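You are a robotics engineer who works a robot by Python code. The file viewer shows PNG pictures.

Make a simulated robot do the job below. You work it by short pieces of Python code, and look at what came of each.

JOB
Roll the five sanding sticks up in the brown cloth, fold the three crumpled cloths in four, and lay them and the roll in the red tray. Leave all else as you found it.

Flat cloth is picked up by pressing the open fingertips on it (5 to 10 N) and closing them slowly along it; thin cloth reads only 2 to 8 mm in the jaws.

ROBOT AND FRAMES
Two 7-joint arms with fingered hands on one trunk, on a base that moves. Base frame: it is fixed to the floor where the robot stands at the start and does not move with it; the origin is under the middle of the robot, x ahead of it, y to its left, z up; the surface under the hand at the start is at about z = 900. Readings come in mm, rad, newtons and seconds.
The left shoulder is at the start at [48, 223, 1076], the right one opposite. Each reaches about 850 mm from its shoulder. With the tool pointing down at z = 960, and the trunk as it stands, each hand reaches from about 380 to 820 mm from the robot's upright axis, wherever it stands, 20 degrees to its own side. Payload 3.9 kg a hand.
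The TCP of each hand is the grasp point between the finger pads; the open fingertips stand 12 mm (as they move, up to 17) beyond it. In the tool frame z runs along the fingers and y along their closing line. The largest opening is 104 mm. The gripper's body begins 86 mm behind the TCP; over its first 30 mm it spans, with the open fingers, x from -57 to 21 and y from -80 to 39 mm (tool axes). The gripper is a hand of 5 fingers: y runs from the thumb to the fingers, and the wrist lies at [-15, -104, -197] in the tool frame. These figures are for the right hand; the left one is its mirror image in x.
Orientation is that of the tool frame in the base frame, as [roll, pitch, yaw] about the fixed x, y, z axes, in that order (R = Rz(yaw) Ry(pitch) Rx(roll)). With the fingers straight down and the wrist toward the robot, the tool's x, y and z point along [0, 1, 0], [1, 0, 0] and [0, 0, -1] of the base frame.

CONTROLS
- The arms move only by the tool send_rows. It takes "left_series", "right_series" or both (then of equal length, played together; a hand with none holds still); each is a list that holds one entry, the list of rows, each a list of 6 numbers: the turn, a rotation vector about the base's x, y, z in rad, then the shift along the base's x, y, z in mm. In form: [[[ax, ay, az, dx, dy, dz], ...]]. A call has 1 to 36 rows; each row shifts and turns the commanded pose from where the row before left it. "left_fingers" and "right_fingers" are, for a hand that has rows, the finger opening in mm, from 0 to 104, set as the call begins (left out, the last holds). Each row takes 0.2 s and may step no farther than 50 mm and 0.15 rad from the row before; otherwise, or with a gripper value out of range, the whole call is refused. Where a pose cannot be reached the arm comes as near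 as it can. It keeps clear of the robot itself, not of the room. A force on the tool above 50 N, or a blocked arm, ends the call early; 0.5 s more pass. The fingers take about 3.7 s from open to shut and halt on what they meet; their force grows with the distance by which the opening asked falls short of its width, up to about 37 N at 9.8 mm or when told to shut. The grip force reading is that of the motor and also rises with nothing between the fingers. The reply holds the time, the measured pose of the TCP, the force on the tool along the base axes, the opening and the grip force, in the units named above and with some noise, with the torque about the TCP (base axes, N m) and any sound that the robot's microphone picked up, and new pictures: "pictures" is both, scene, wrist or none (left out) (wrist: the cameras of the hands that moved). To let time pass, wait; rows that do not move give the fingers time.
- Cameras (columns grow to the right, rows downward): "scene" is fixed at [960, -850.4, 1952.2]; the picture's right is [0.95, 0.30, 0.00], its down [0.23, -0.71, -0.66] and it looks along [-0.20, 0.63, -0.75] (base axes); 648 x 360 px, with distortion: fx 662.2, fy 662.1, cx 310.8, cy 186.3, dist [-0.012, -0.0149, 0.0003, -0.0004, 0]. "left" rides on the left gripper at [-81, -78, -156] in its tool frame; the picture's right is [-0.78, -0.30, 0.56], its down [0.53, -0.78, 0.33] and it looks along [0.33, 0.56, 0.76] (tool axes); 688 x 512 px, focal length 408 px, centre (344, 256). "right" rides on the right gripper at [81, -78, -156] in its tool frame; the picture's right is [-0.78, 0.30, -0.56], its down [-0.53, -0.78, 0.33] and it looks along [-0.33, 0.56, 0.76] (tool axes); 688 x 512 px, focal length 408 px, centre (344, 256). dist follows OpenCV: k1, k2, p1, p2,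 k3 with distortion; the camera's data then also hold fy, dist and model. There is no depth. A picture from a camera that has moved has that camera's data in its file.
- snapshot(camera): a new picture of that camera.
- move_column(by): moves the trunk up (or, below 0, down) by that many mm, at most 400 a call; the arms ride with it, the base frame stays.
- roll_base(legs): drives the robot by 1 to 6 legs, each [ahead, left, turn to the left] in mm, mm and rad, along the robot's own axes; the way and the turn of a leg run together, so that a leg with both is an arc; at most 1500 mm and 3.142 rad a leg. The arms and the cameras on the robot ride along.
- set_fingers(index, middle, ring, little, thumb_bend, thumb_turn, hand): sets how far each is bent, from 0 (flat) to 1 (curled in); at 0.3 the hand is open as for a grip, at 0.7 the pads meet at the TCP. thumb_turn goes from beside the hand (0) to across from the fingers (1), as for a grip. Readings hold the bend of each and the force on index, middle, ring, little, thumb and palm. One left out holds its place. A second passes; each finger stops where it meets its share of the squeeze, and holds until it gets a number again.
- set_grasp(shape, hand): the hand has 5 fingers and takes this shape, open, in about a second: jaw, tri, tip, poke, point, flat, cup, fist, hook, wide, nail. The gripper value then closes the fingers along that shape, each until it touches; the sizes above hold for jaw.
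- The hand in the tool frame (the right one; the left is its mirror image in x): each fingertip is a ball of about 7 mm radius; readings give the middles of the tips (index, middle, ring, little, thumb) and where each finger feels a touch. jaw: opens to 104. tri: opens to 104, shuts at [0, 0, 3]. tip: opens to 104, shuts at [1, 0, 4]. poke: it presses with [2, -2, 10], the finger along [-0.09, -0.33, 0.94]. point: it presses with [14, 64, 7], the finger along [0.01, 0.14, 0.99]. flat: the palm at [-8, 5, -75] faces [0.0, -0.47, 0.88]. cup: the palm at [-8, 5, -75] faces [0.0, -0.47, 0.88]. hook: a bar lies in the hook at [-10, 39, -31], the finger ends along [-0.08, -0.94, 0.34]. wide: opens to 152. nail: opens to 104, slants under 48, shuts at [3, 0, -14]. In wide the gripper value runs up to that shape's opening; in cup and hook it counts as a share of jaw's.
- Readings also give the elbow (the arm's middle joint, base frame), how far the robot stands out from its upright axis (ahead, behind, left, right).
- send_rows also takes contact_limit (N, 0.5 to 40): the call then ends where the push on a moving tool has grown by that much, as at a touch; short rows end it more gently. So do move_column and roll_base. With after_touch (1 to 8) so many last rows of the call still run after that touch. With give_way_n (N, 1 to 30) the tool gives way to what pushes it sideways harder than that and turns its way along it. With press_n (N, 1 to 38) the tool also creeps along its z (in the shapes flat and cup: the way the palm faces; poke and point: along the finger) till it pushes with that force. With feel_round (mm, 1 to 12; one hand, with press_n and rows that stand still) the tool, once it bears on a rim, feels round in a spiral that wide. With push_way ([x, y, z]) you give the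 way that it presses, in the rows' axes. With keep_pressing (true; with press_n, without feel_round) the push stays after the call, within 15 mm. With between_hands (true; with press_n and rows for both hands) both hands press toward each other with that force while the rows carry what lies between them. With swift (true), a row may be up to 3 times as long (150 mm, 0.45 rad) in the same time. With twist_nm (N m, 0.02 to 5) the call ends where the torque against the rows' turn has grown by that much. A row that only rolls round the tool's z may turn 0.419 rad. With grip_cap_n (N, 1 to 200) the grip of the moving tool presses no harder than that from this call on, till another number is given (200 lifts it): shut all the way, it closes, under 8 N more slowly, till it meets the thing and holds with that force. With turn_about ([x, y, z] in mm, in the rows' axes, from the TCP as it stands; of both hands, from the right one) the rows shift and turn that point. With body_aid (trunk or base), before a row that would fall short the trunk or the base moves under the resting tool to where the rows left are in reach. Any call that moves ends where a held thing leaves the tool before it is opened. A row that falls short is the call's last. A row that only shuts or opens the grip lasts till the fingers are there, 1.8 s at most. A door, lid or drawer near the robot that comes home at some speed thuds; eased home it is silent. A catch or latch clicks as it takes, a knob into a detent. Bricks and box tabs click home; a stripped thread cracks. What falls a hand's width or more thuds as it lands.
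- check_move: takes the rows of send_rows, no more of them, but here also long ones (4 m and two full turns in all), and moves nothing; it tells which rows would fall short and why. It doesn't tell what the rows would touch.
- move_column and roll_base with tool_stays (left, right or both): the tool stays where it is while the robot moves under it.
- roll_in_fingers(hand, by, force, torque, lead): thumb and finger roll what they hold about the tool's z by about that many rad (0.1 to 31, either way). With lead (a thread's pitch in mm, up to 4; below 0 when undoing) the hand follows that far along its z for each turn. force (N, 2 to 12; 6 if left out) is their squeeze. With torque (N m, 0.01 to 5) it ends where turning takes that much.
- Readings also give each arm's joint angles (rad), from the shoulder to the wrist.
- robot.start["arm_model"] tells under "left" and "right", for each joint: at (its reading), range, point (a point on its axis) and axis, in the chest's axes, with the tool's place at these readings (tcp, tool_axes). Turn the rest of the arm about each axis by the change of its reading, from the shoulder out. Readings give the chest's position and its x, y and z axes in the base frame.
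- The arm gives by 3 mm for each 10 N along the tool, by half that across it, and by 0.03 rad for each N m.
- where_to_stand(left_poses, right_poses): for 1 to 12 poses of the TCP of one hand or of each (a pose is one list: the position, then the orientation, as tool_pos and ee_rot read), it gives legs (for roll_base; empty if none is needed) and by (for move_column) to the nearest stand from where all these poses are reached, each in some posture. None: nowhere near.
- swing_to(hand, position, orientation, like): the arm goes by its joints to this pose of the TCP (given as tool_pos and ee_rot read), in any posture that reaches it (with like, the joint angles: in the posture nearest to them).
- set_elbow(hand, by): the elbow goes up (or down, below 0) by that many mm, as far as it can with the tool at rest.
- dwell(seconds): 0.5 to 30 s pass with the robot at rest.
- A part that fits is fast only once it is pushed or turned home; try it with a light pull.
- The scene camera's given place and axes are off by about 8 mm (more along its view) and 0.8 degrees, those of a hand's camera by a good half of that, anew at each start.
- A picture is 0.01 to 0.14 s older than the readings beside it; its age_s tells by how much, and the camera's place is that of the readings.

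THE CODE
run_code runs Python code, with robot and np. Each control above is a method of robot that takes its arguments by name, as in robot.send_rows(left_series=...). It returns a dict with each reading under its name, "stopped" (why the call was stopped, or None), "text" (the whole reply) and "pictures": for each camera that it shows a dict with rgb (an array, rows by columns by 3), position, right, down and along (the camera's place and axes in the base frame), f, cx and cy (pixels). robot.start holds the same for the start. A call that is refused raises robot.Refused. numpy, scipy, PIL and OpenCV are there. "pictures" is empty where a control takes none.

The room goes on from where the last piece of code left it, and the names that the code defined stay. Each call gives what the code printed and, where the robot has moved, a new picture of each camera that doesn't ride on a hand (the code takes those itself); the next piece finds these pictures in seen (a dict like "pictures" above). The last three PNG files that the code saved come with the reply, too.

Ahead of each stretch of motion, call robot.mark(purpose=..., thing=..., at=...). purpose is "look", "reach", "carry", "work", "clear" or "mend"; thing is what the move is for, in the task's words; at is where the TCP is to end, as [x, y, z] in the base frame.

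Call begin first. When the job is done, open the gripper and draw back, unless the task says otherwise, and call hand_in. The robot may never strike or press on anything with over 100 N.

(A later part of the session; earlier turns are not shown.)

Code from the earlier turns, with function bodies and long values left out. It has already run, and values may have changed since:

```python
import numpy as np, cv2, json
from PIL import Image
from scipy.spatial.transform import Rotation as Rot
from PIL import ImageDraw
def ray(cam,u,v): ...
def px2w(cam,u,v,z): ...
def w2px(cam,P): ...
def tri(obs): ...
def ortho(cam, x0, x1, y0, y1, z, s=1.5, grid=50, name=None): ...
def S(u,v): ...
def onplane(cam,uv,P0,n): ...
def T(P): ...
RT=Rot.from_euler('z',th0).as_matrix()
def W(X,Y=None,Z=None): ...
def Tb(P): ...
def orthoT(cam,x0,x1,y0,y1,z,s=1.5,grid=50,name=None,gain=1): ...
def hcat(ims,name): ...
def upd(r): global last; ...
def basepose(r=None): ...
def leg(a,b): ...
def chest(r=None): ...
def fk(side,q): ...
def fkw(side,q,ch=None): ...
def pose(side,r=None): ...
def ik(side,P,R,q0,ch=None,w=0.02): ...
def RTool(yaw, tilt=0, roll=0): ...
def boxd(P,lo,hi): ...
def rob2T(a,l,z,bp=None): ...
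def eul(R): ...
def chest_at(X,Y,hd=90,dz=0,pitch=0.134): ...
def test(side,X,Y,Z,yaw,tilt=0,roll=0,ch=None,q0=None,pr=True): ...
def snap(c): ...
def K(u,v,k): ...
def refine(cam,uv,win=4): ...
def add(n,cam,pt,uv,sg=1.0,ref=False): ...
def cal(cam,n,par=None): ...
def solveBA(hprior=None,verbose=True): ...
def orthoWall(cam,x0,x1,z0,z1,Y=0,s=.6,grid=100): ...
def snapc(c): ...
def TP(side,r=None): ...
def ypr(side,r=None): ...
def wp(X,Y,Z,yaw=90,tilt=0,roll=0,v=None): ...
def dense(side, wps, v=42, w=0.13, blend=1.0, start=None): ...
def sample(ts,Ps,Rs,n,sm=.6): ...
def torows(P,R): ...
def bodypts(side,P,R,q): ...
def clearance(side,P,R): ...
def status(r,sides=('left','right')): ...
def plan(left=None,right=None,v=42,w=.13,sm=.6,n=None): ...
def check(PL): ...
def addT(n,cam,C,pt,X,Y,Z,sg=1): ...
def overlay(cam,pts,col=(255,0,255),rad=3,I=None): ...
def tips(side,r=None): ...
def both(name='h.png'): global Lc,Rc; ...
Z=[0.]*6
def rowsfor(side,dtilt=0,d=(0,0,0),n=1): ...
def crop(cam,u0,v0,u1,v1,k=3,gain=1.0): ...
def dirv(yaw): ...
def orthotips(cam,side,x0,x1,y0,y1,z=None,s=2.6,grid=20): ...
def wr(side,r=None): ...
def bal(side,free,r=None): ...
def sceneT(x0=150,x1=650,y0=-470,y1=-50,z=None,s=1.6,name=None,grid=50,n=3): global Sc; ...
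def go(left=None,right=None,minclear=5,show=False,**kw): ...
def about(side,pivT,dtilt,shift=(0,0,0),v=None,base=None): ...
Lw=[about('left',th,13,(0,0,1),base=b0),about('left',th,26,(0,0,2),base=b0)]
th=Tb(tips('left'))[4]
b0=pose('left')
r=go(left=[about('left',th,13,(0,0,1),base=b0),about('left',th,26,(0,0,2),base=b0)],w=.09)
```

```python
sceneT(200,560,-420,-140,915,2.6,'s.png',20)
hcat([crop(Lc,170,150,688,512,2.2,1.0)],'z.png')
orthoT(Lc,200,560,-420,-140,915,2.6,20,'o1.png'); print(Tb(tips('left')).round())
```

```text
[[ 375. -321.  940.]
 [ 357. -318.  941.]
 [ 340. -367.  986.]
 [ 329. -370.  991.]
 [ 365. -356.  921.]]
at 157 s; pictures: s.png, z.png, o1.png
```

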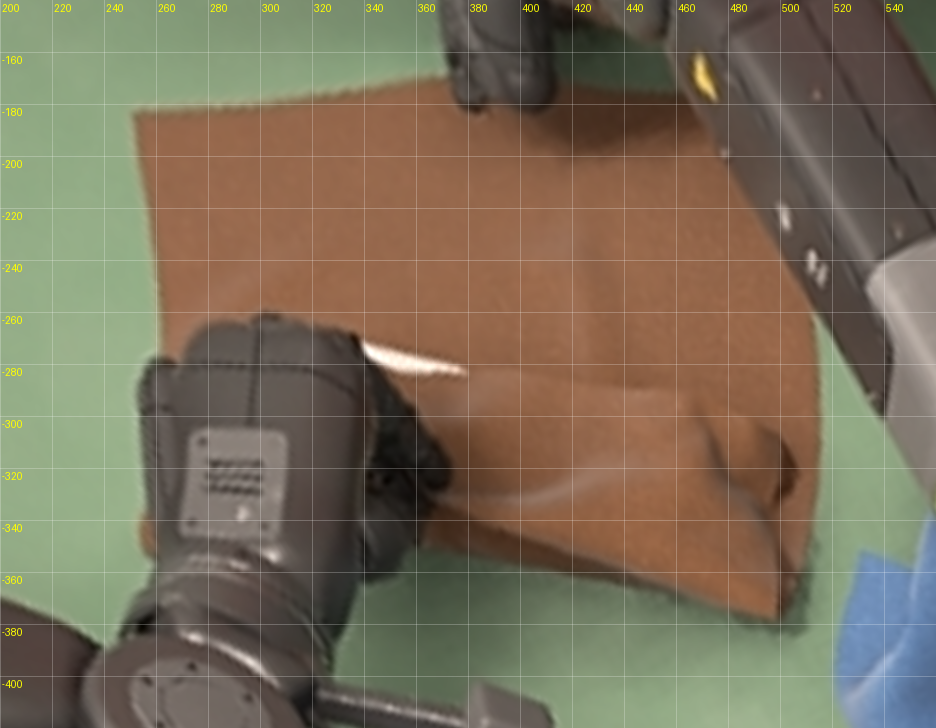

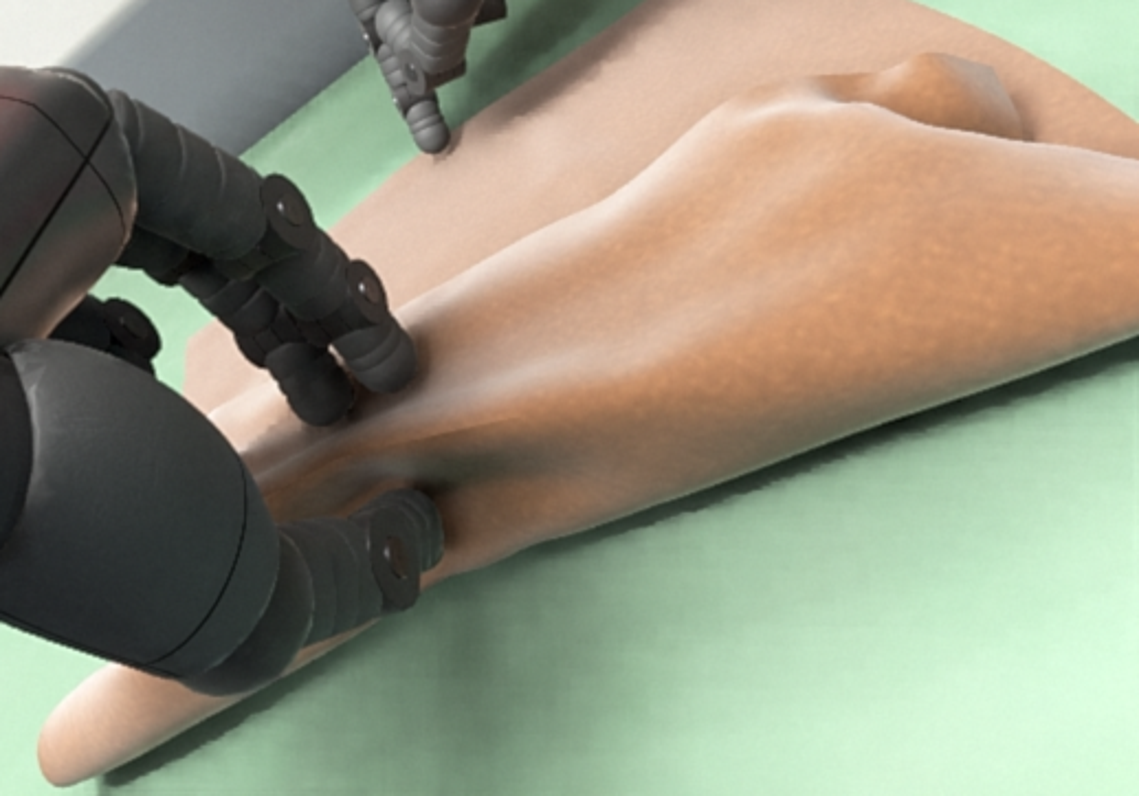

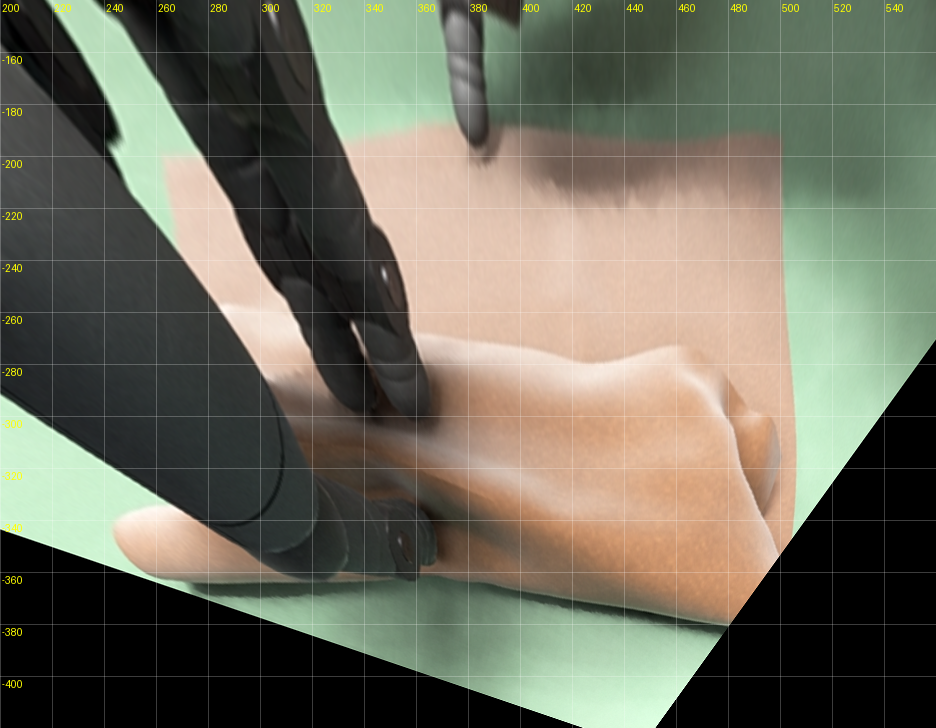

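```python
FLc=Tb(px2w(Sc,*K(323,72,6)+np.array([210,160]),902)); FRc=Tb(px2w(Lc,512,118,902)); print(FLc,FRc,Tb(px2w(Rc,833-688,187,902)))
Lw=[wp(362,-330,960,88,20,v=20),wp(275,-215,945,84,3),wp(265,-199,930,83,0,v=20)]
Rw=[wp(388,-168,925,110,0,27,v=8),wp(440,-180,935,104,0,15,v=20),wp(488,-194,930,97,0,0,v=20)]
go(left=Lw,right=Rw,dry=True)
```

```text
[ 245.49894514 -173.76092499  902.        ] [ 505.64787414 -170.08883625  902.        ] [ 247.3135516  -173.52865611  902.        ]
left rows 10 near {} ikerr 0.0 q [ 2.04  0.31 -1.93  1.36 -1.77  1.01 -2.08]
right rows 10 near {'shelf': (31, 'wrist', 7)} ikerr 0.0 q [ 1.71  0.65 -1.42  1.45 -1.99  1.22 -2.44]
hands apart (16, 'cam', 'cam', 7)
every row is in reach
left fingertips at the last pose, as now bent (base frame): [[604.0, 2.0, 926.0], [588.0, 10.0, 925.0], [570.0, 5.0, 989.0], [559.0, 8.0, 995.0], [592.0, -4.0, 926.0]]
right fingertips at the last pose, as now bent (base frame): [[812.0, -33.0, 924.0], [823.0, -36.0, 974.0], [839.0, -41.0, 982.0], [851.0, -44.0, 988.0], [808.0, -35.0, 968.0]]
at 157 s; pictures: scene
```

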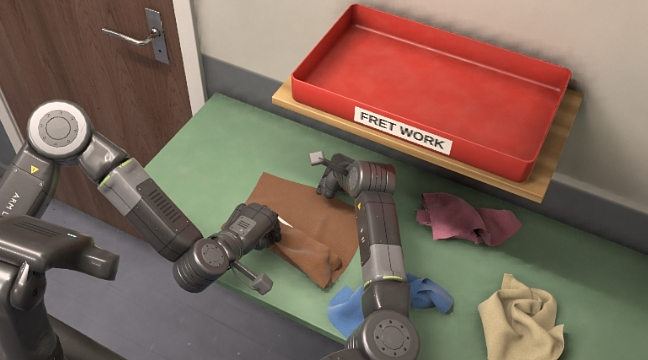

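```python
robot.mark(purpose='mend',thing='far edge of the brown cloth',at=W(265,-204.5,912).tolist())
r=go(left=[wp(362,-332,960,88,20,v=16)],right=[wp(390,-168,926,110,0,27,v=12),wp(410,-175,936,107,0,20,v=20)],lf=40,sm=.3)
r=upd(robot.set_grasp(shape='tri',hand='right'))
Lw=[wp(275,-220,950,84,3),wp(265,-204.5,935,83,0,v=20),wp(265,-204.5,915,83,-.5,v=10)]
Rw=[wp(480,-198,940,98,0,3),wp(489,-200.5,932,97,0,0,v=10),wp(489,-200.5,915,97,-.5,0,v=10)]
r=go(left=Lw,right=Rw,lf=40,rf=40,sm=.4)
free={s:wr(s) for s in ('left','right')}
robot.mark(purpose='work',thing='far edge of the brown cloth',at=W(265,-220,912).tolist())
r=upd(robot.send_rows(left_series=[[Z]*4],right_series=[[Z]*4],press_n=8)); status(r)
print([bal(s,free) for s in ('left','right')])
both(); sceneT(name='s.png')
```

```text
left T [ 362.3 -331.8  959.9] ypr [88.1 20.  -0.1] F [-1.4, 0.6, -0.7] w 40.4 g 0.0 ff [0.1, 0.0, 0.1, 0.0, 0.1, 0.0]
right T [ 408.2 -174.7  933.3] ypr [107.2  -0.   20.1] F [-0.2, 0.2, 0.0] w 0.0 g 0.1 ff [0.0, 0.0, 0.0, 0.1, 0.0, 0.0]
t 159.1 stopped None ["left joints allow a turn about the tool's z of: [1.047, -4.887]", "right joints allow a turn about the tool's z of: [1.571, -0.175]"]
left T [ 264.3 -204.5  914.6] ypr [82.9 -0.6  0.1] F [-0.7, 0.2, -0.2] w 40.4 g 0.0 ff [0.1, 0.0, 0.0, 0.0, 0.0, 0.0]
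right T [ 488.9 -200.3  914.9] ypr [96.7 -0.6 -0.2] F [0.1, -0.1, 0.1] w 39.4 g 0.1 ff [0.1, 0.0, 0.0, 0.0, 0.1, 0.0]
t 162.4 stopped None ["left joints allow a turn about the tool's z of: [0.524, -1.571]", "right joints allow a turn about the tool's z of: [1.92, -0.349]"]
left T [ 264.3 -203.9  912.2] ypr [83.   0.1  0. ] F [-1.5, 1.4, 7.9] w 40.6 g 0.1 ff [0.0, 0.0, 0.0, 0.0, 0.1, 0.0]
right T [ 487.9 -200.4  912.1] ypr [96.8  0.  -0. ] F [-0.3, -1.2, 9.6] w 39.8 g 0.1 ff [0.0, 0.0, 0.0, 0.0, 0.5, 0.0]
t 163.5 stopped None ["left joints allow a turn about the tool's z of: [0.524, -1.571]", "right joints allow a turn about the tool's z of: [1.92, -0.349]"]
[{'Fz': np.float64(8.1), 'y_cop': np.float64(20.1), 'x_cop': np.float64(-10.5), 'Fy': np.float64(0.9)}, {'Fz': np.float64(9.5), 'y_cop': np.float64(2.2), 'x_cop': np.float64(-1.9), 'Fy': np.float64(-1.1)}]
at 163 s; pictures: scene, h.png, s.png
```

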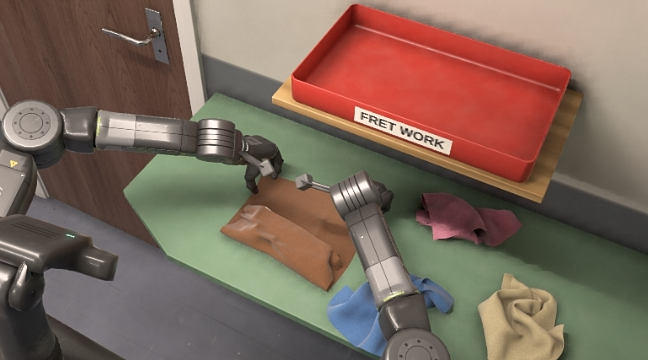

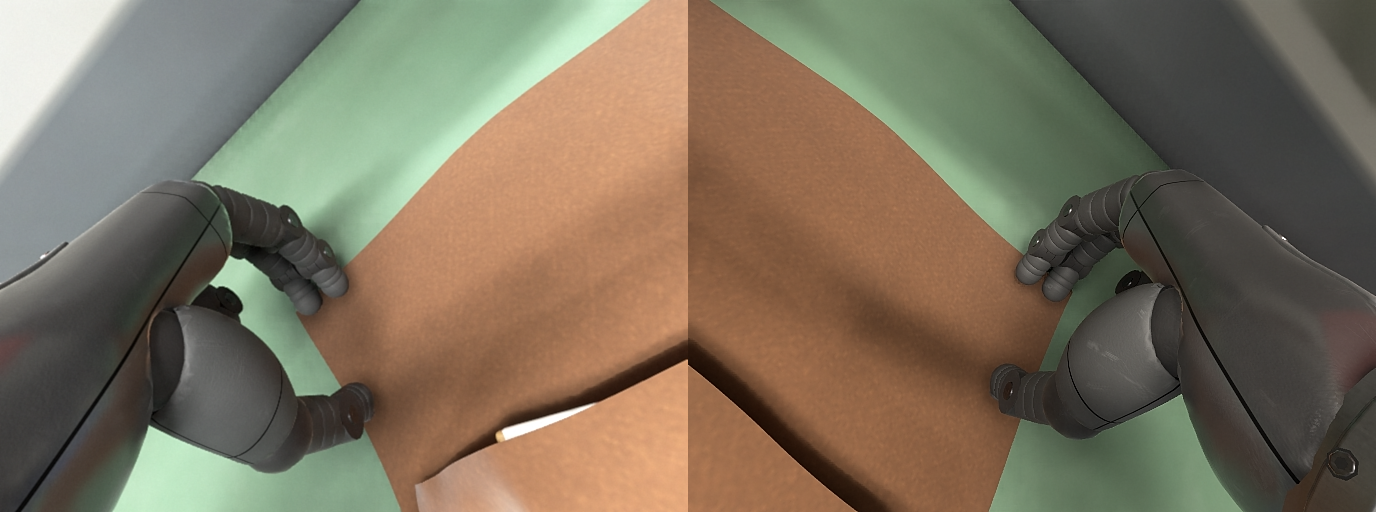

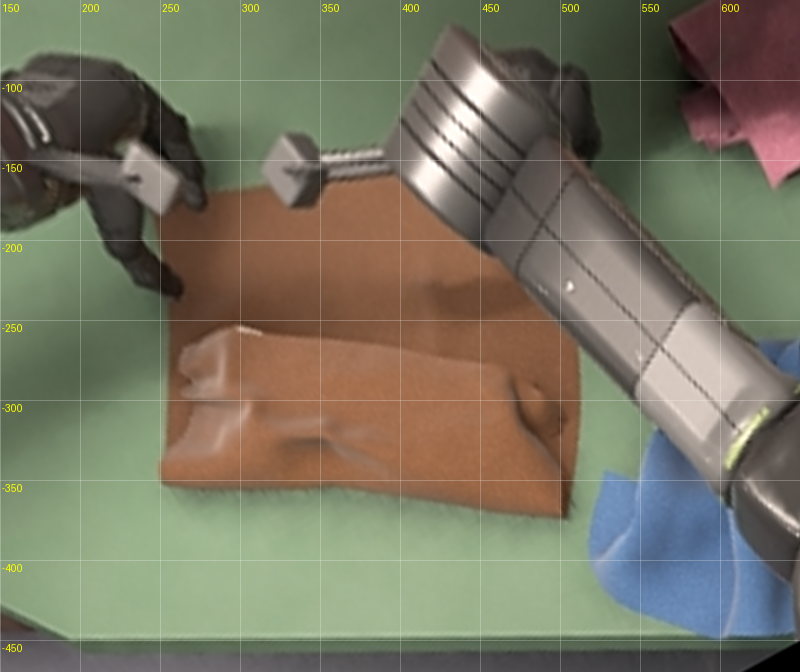

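```python
dl=np.r_[-dirv(83)*14,0]; dr=np.r_[-dirv(97)*14,0]
r=upd(robot.send_rows(left_series=[rowsfor('left',.6,dl,7)+[Z]*3],right_series=[rowsfor('right',0,dr,7)+[Z]*3],press_n=8,left_fingers=0,right_fingers=0,grip_cap_n=20)); status(r)
print(r['left_fingertips'],r['right_fingertips'])
both('z.png')
robot.mark(purpose='work',thing='brown cloth',at=W(263,-352,925).tolist())
r=go(left=[wp(263,-222,930,83,0,v=9),wp(262,-262,950,83,3,v=14)],right=[wp(490,-219,930,97,0,v=9),wp(491,-268,950,97,3,v=14)],sm=.4)
both(); sceneT(name='s.png')
```

```text
left T [ 263.9 -218.6  913.5] ypr [82.8 -0.  -0.3] F [-0.1, -0.5, 9.7] w 0.0 g 14.0 ff [0.1, 0.0, 0.0, 0.0, 5.4, 0.0]
right T [ 489.7 -215.3  912.7] ypr [96.8 -0.3  0. ] F [-0.3, -0.9, 8.8] w 0.0 g 19.7 ff [0.0, 0.0, 0.1, 0.0, 1.3, 0.0]
t 166.0 stopped None ["left joints allow a turn about the tool's z of: [0.524, -1.571]", "right joints allow a turn about the tool's z of: [2.094, -0.349]"]
[[-10.1, 4.1, 5.9], [9.5, 2.7, 4.8], [24.9, -8.5, -55.9], [35.7, -8.4, -61.8], [-0.4, -11.0, 5.2]] [[8.9, 3.1, 3.7], [-7.4, 4.5, 3.8], [-24.2, -7.1, -56.7], [-36.1, -7.7, -64.0], [0.9, -8.0, 4.5]]
left T [ 262.2 -262.3  944.5] ypr [82.9  2.9  0.2] F [3.3, -0.7, -0.4] w 0.0 g 20.5 ff [0.0, 0.0, 0.1, 0.0, 0.0, 0.1]
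right T [ 490.  -267.7  945.1] ypr [97.1  2.4 -0.1] F [-4.2, 1.0, -0.1] w 0.0 g 19.4 ff [0.0, 0.0, 0.0, 0.0, 0.1, 0.1]
t 168.6 stopped None ["left joints allow a turn about the tool's z of: [0.698, -2.094]", "right joints allow a turn about the tool's z of: [2.793, -0.524]"]
at 169 s; pictures: scene, z.png, h.png, s.png
```

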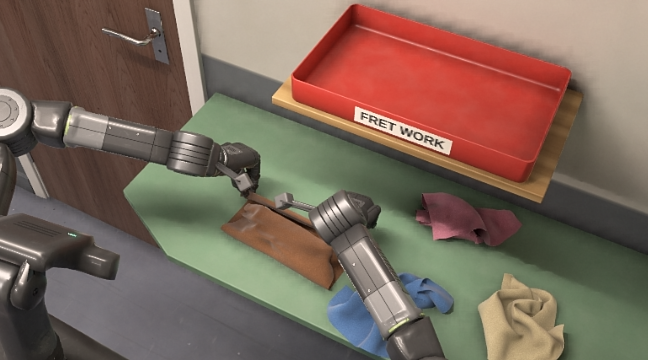

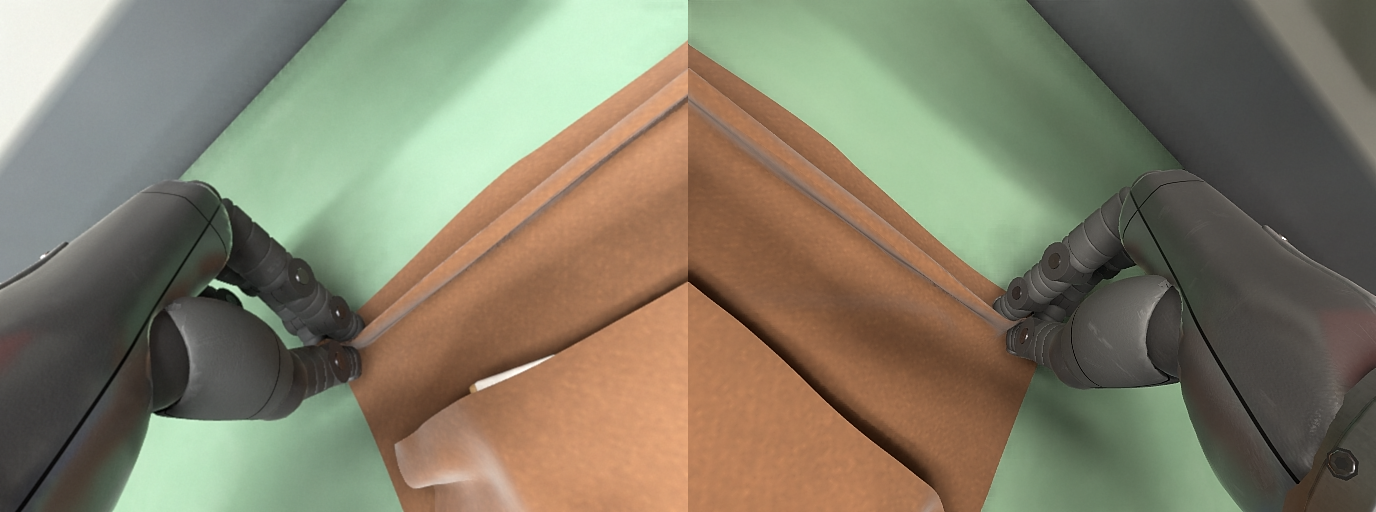

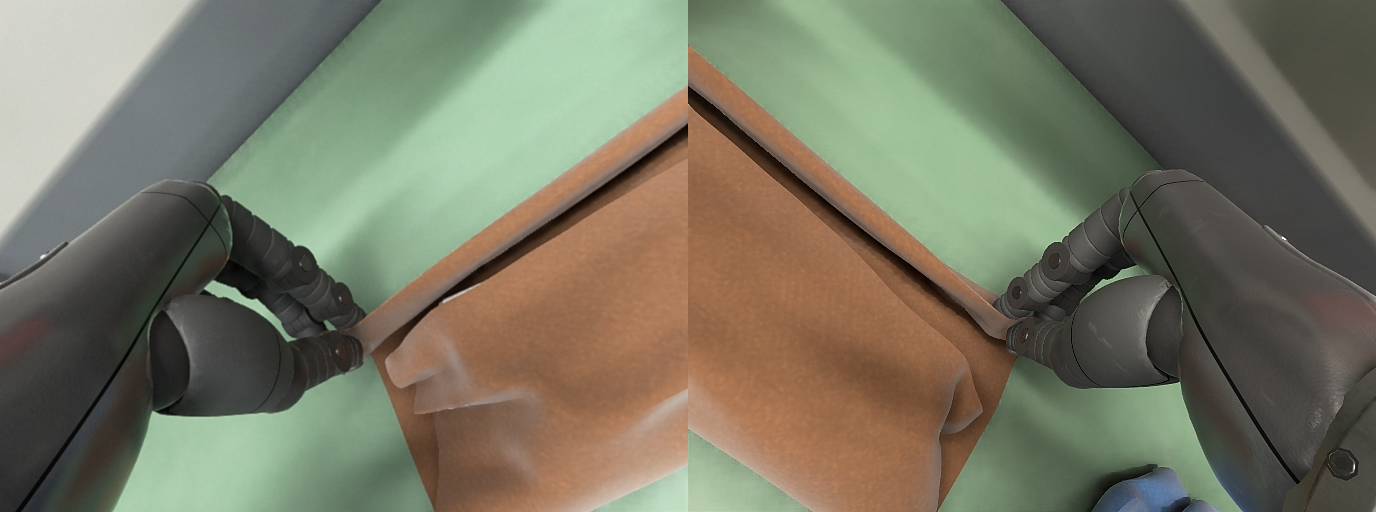

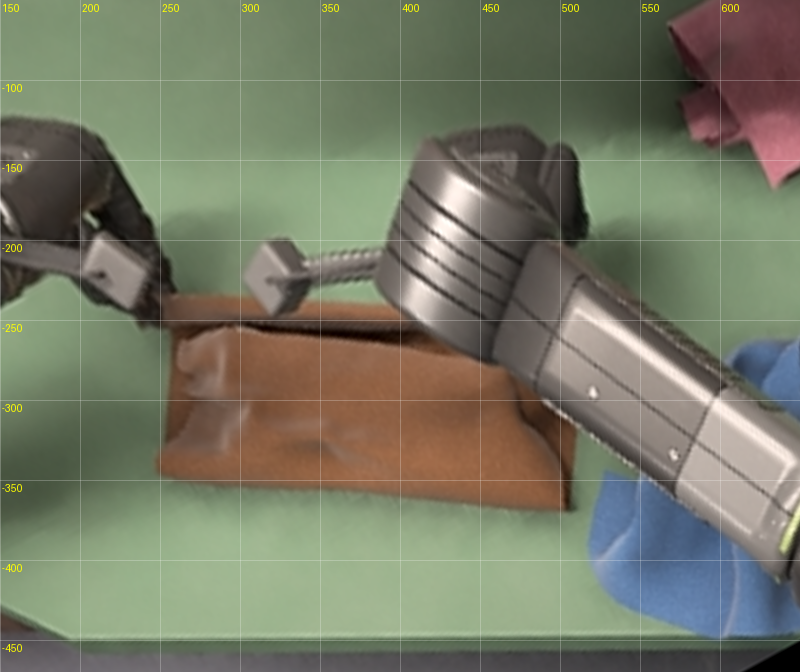

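```python
r=go(left=[wp(264,-285,962,83,6,v=12),wp(264,-320,970,83,10,v=12)],right=[wp(489,-294,962,97,6,v=12),wp(489,-332,970,97,10,v=12)],sm=.4)
both(); sceneT(name='s.png')
```

```text
left T [ 263.5 -319.7  969.8] ypr [83.2 10.2  0.2] F [2.0, -0.3, -0.9] w 0.0 g 19.9 ff [0.1, 0.0, 0.0, 0.0, 0.0, 0.1]
right T [ 489.9 -332.   969.6] ypr [97. 10.  0.] F [-3.2, 1.0, -0.1] w 0.0 g 19.8 ff [0.0, 0.0, 0.0, 0.0, 0.0, 0.0]
t 170.7 stopped None ["left joints allow a turn about the tool's z of: [0.873, -5.411]", "right joints allow a turn about the tool's z of: [5.411, -0.524]"]
at 171 s; pictures: scene, h.png, s.png
```

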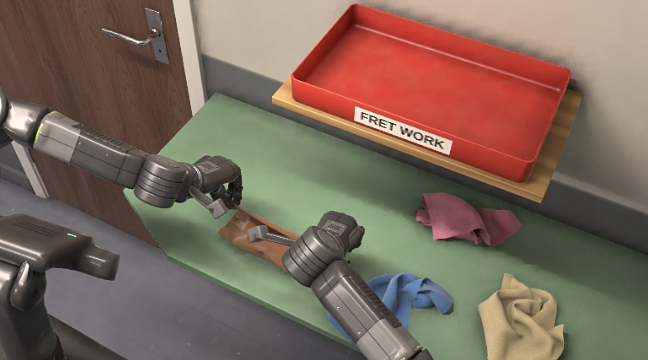

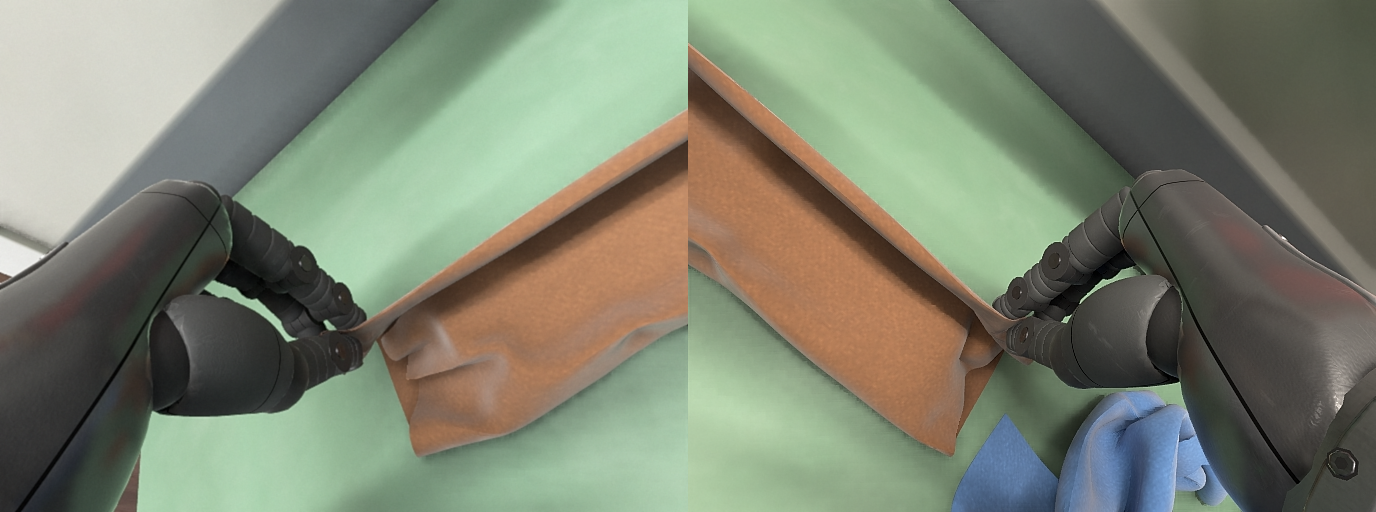

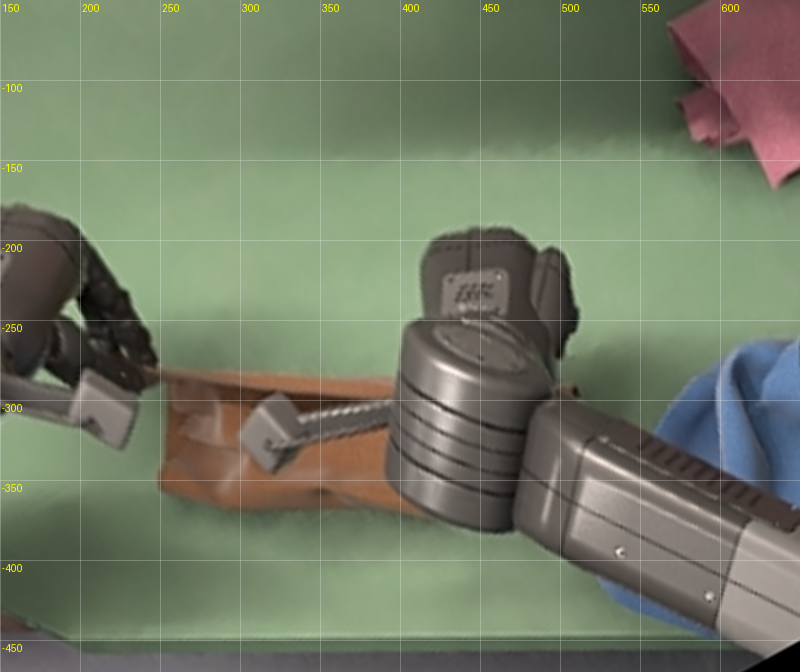

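```python
r=go(left=[wp(265,-342,955,83,17,v=10),wp(265,-356,932,83,25,v=9)],right=[wp(488.5,-355,955,97,17,v=10),wp(488.5,-368,932,97,25,v=9)],sm=.4,show=True)
both(); sceneT(name='s.png')
```

```text
left near {} ikerr 0.0
right near {} ikerr 0.0
left T [ 264.1 -356.2  931.4] ypr [83.1 24.8 -0.2] F [0.3, 0.4, -0.6] w 0.0 g 19.8 ff [0.1, 0.1, 0.1, 0.0, 0.0, 0.1]
right T [ 489.3 -368.1  931.9] ypr [97.1 24.9  0.1] F [-1.8, 0.6, 0.5] w 0.0 g 19.9 ff [0.0, 0.0, 0.0, 0.0, 0.0, 0.1]
t 172.6 stopped None ["left joints allow a turn about the tool's z of: [1.222, -5.061]", "right joints allow a turn about the tool's z of: [5.236, -0.698]"]
at 173 s; pictures: scene, h.png, s.png
```

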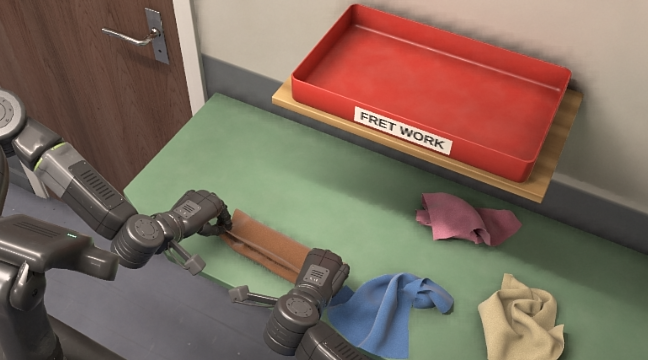

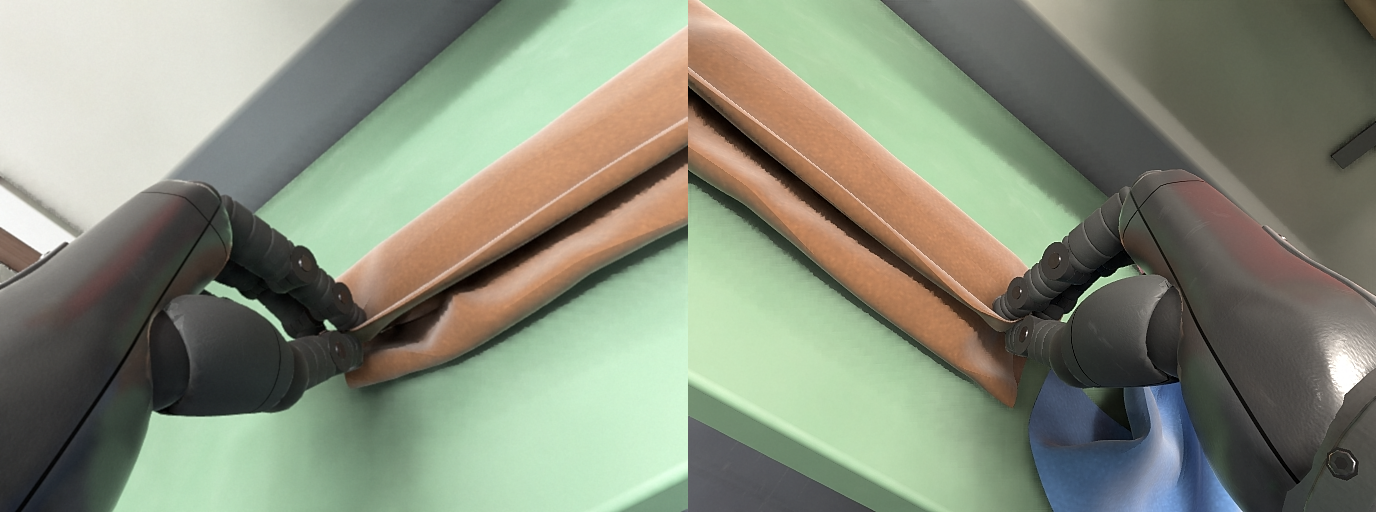

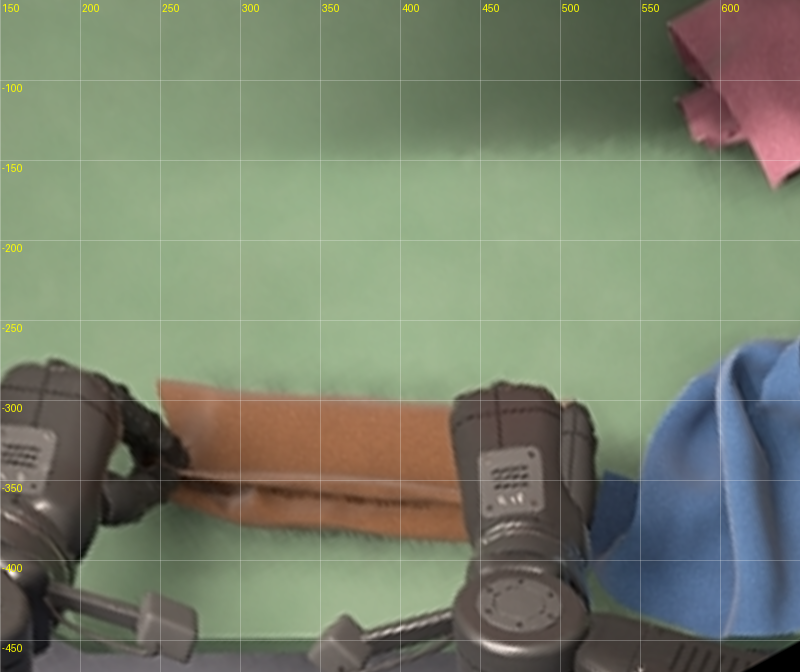

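```python
r=go(left=[wp(266,-364,926,83,20)],right=[wp(487.5,-376,926,97,20)],n=3,sm=.3,quiet=True)
robot.mark(purpose='clear',thing='brown cloth',at=W(260,-415,950).tolist())
r=go(left=[wp(266,-372,923,83,15,v=2.5),wp(266,-405,919,83,8,v=9),wp(262,-414,945,83,10,v=14)],right=[wp(487.5,-384,923,97,15,v=2.5),wp(487.5,-417,919,97,8,v=9),wp(491,-422,950,97,10,v=14)],lf=22,rf=22,sm=.4,show=True)
both(); sceneT(name='s.png')
```

```text
left near {} ikerr 0.0
right near {} ikerr 0.0
left T [ 262.6 -413.6  944.3] ypr [82.9  9.6 -0.4] F [-1.3, 0.4, -0.6] w 22.6 g 0.1 ff [0.0, 0.1, 0.1, 0.1, 0.0, 0.1]
right T [ 491.  -422.   949.7] ypr [97.   9.7  0.2] F [0.1, 0.1, 0.0] w 22.2 g 0.1 ff [0.0, 0.0, 0.1, 0.0, 0.0, 0.0]
t 176.4 stopped None ["left joints allow a turn about the tool's z of: [1.047, -5.236]", "right joints allow a turn about the tool's z of: [5.236, -0.698]"]
at 176 s; pictures: scene, h.png, s.png
```

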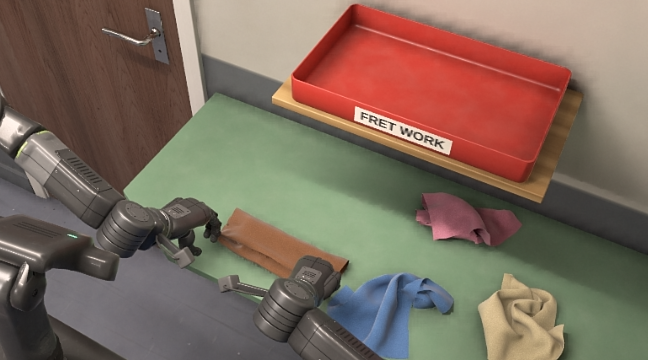

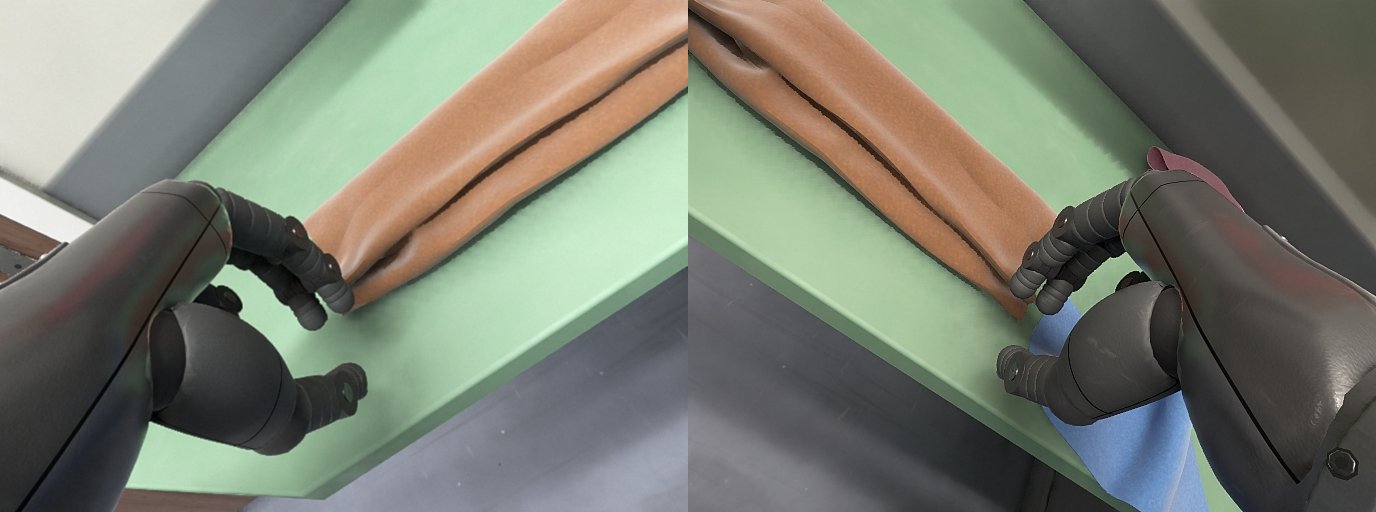

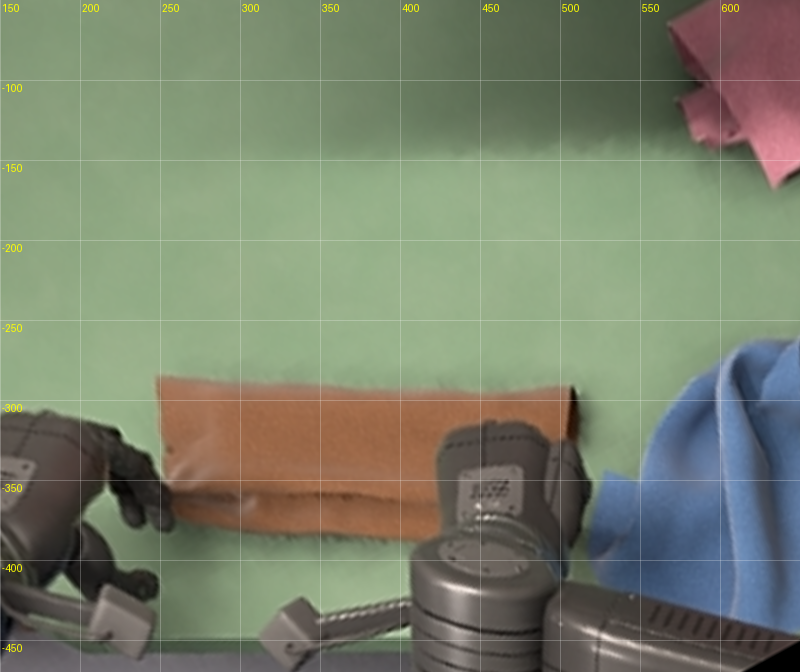

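```python
crop(Lc,270,0,688,350,2.8,1.0).save('z.png'); crop(Rc,0,0,418,350,2.8,1.0).save('z2.png'); crop(Sc,200,195,370,300,7).save('s.png')
```

```text
at 176 s; pictures: z.png, z2.png, s.png
```

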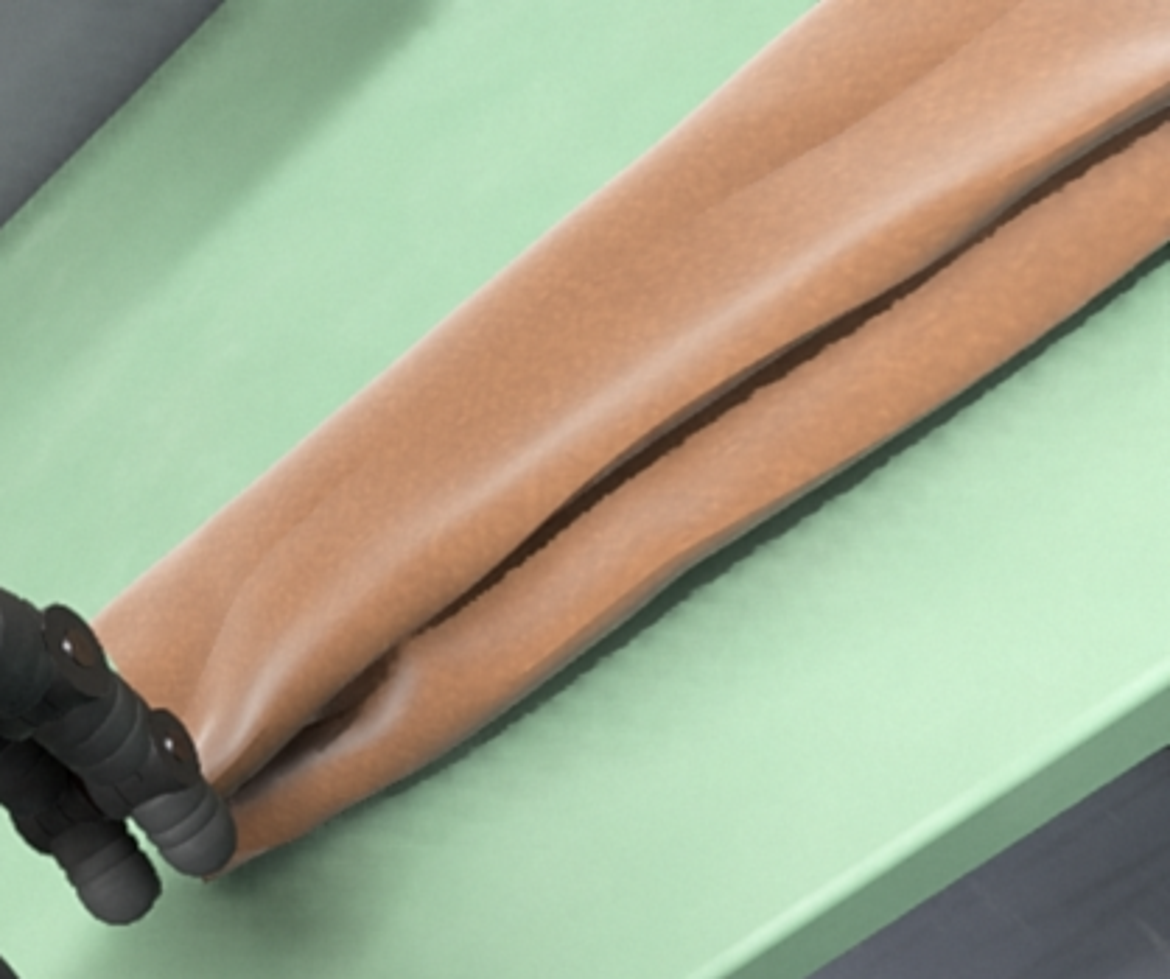

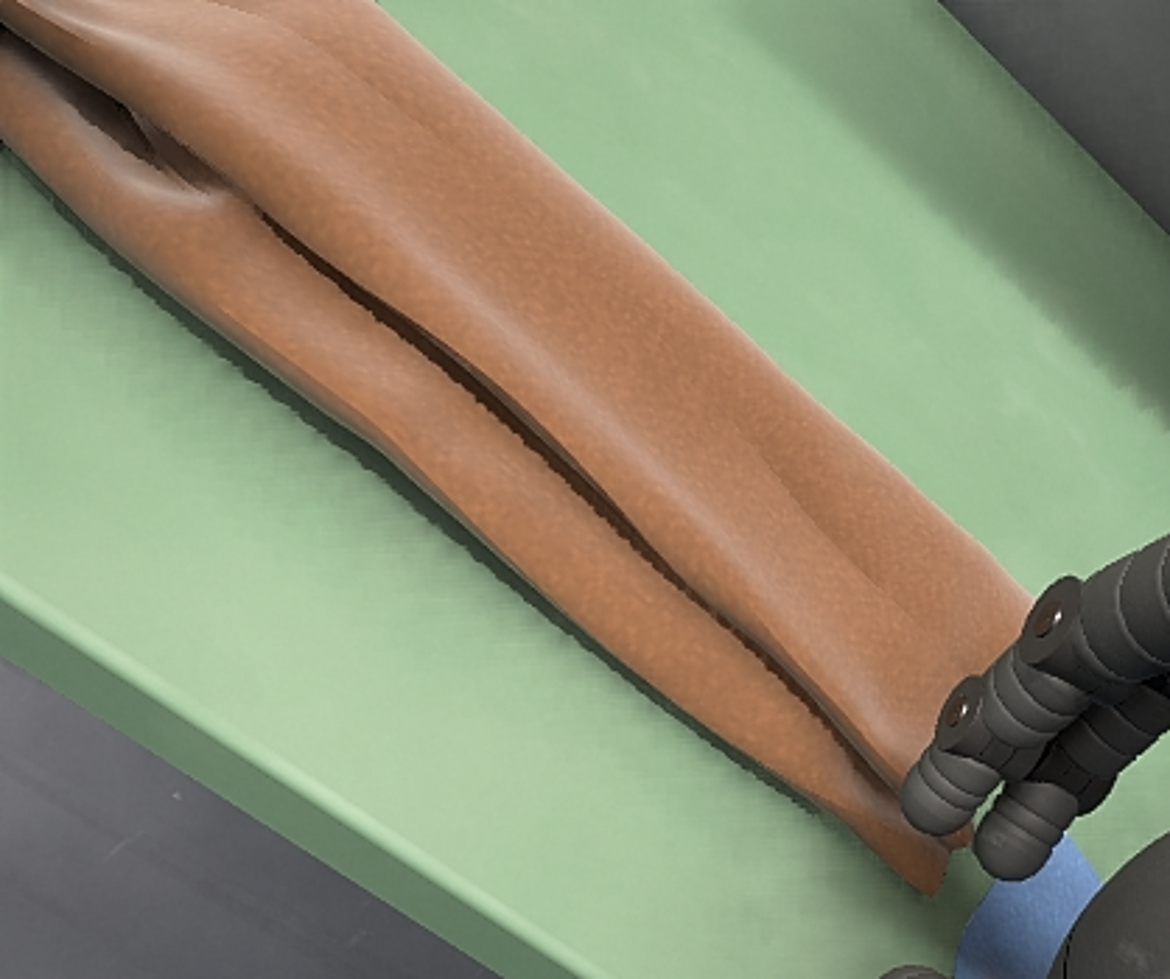

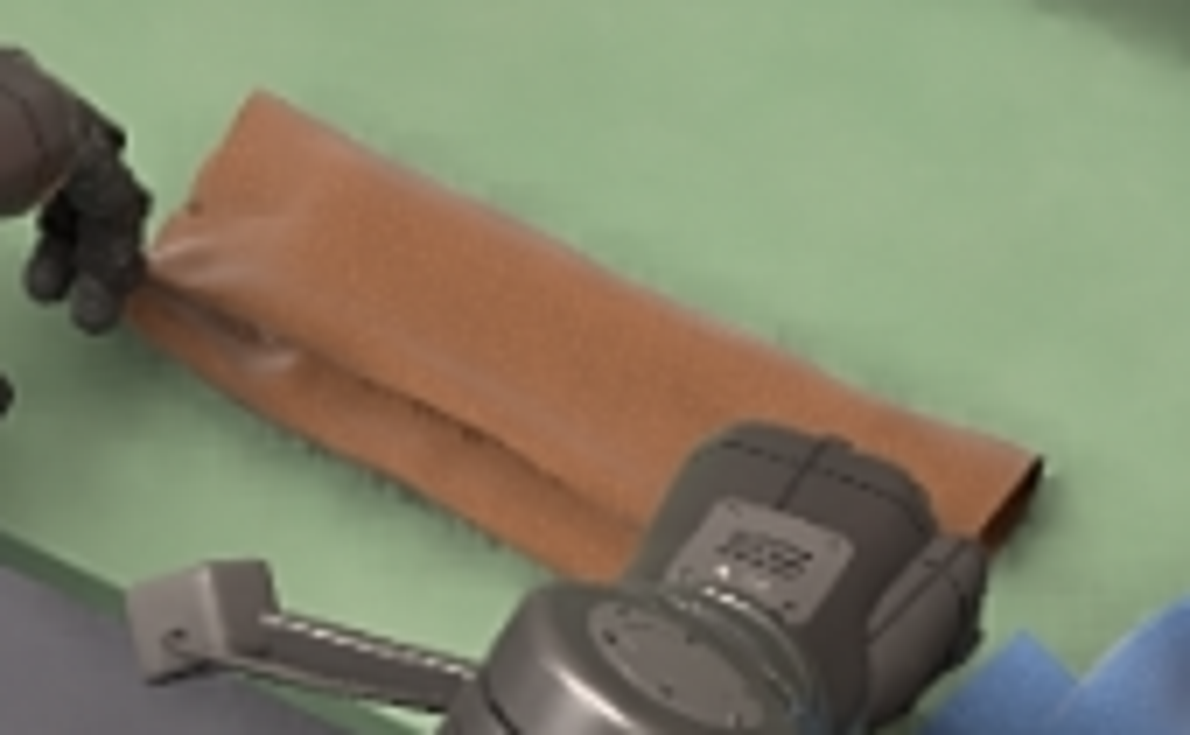

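```python
def ogray(cam,X,Y,z):
    uv=w2px(cam,W(np.stack([X,Y,np.full_like(X,z)],-1))).astype(np.float32)
    g=cam.setdefault('gray',cv2.cvtColor(cam['rgb'],cv2.COLOR_RGB2GRAY).astype(np.float32))
    ok=(uv[...,0]>1)&(uv[...,0]<g.shape[1]-2)&(uv[...,1]>1)&(uv[...,1]<g.shape[0]-2)
    return cv2.remap(g,uv[...,0],uv[...,1],cv2.INTER_CUBIC),ok
def sweep(cams,x0,x1,y0,y1,zs,s=2,sg=(6,6),hp=3,lp=.8):
    xs=x0+(np.arange(int((x1-x0)*s))+.5)/s; ys=y1-(np.arange(int((y1-y0)*s))+.5)/s; X,Y=np.meshgrid(xs,ys); V=[]
    G=lambda a,k:cv2.GaussianBlur(a,(0,0),k[0],sigmaY=k[1])
    for z in zs:
        ims=[]
        for c in cams:
            a,ok=ogray(c,X,Y,z); a=np.log(np.maximum(a,5)); a=G(a,(lp,lp))-G(a,(hp,hp)); a=np.clip(a,-.03,.03); ims.append((a,ok))
        (a,oa),(b,ob)=ims; V.append(np.where(oa&ob,G(a*b,sg)/np.sqrt(G(a*a,sg)*G(b*b,sg)+1e-12),0))
    return np.array(V),xs,ys
import matplotlib; matplotlib.use('Agg'); import matplotlib.pyplot as plt
def avgsnap(c,n=4):
    cs=[snapc(c) for _ in range(n)]; a=cs[0]; a['rgb']=np.mean([k['rgb'] for k in cs],0).round().astype(np.uint8); return a
La,Ra=avgsnap('left'),avgsnap('right')
zs=np.arange(896,945,.75); V,xs,ys=sweep([La,Ra],290,470,-410,-280,zs,sg=(16,3))
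fig,ax=plt.subplots(3,1,figsize=(11,10))
for a,x in zip(ax,(330,375,420)):
    i=np.searchsorted(xs,x); a.imshow(V[:,::-1,i-20:i+20].mean(2),origin='lower',extent=[ys[-1],ys[0],zs[0],zs[-1]],vmin=0,vmax=.7); a.set_title(str(x))
plt.tight_layout(); plt.savefig('p.png'); plt.close()
```

```text
Traceback (most recent call last):
  File "code63", line 16, in <module>
    import matplotlib; matplotlib.use('Agg'); import matplotlib.pyplot as plt
    ^^^^^^^^^^^^^^^^^
ModuleNotFoundError: No module named 'matplotlib'
at 176 s; pictures: none, as the robot has not moved
```

```python
def avgsnap(c,n=4):
    cs=[snapc(c) for _ in range(n)]; a=cs[0]; a['rgb']=np.mean([k['rgb'] for k in cs],0).round().astype(np.uint8); return a
def vcat(ims,name):
    Wd=max(i.size[0] for i in ims); Hh=sum(i.size[1] for i in ims); o=Image.new('RGB',(Wd,Hh)); y=0
    for i in ims: o.paste(i,(0,y)); y+=i.size[1]
    o.save(name)
def section(V,xs,ys,zs,x,k=6,half=20):
    i=np.searchsorted(xs,x); a=V[::-1,::-1,max(0,i-half):i+half].mean(2)
    a=cv2.applyColorMap((np.clip(a/.7,0,1)*255).astype(np.uint8),cv2.COLORMAP_VIRIDIS)[...,::-1]
    y0,y1=ys[-1],ys[0]; I=Image.fromarray(a).resize((int((y1-y0)*k),int((zs[-1]-zs[0])*k)),Image.BILINEAR); d=ImageDraw.Draw(I,'RGBA')
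    for y in range(int(np.ceil(y0/10))*10,int(y1),10): d.line([((y-y0)*k,0),((y-y0)*k,I.size[1])],fill=(255,255,255,50)); d.text(((y-y0)*k+1,1),str(y))
    for z in range(900,int(zs[-1]),10): d.line([(0,(zs[-1]-z)*k),(I.size[0],(zs[-1]-z)*k)],fill=(255,255,255,50)); d.text((1,(zs[-1]-z)*k-10),str(z))
    return I
La,Ra=avgsnap('left'),avgsnap('right')
zs=np.arange(896,945,.75); V,xs,ys=sweep([La,Ra],290,470,-410,-280,zs,sg=(16,3))
vcat([section(V,xs,ys,zs,x) for x in (330,375,420)],'p.png')
hcat([orthoT(La,290,470,-400,-290,922,3.6,20),orthoT(Ra,290,470,-400,-290,922,3.6,20)],'o1.png')
```

```text
at 176 s; pictures: p.png, o1.png
```

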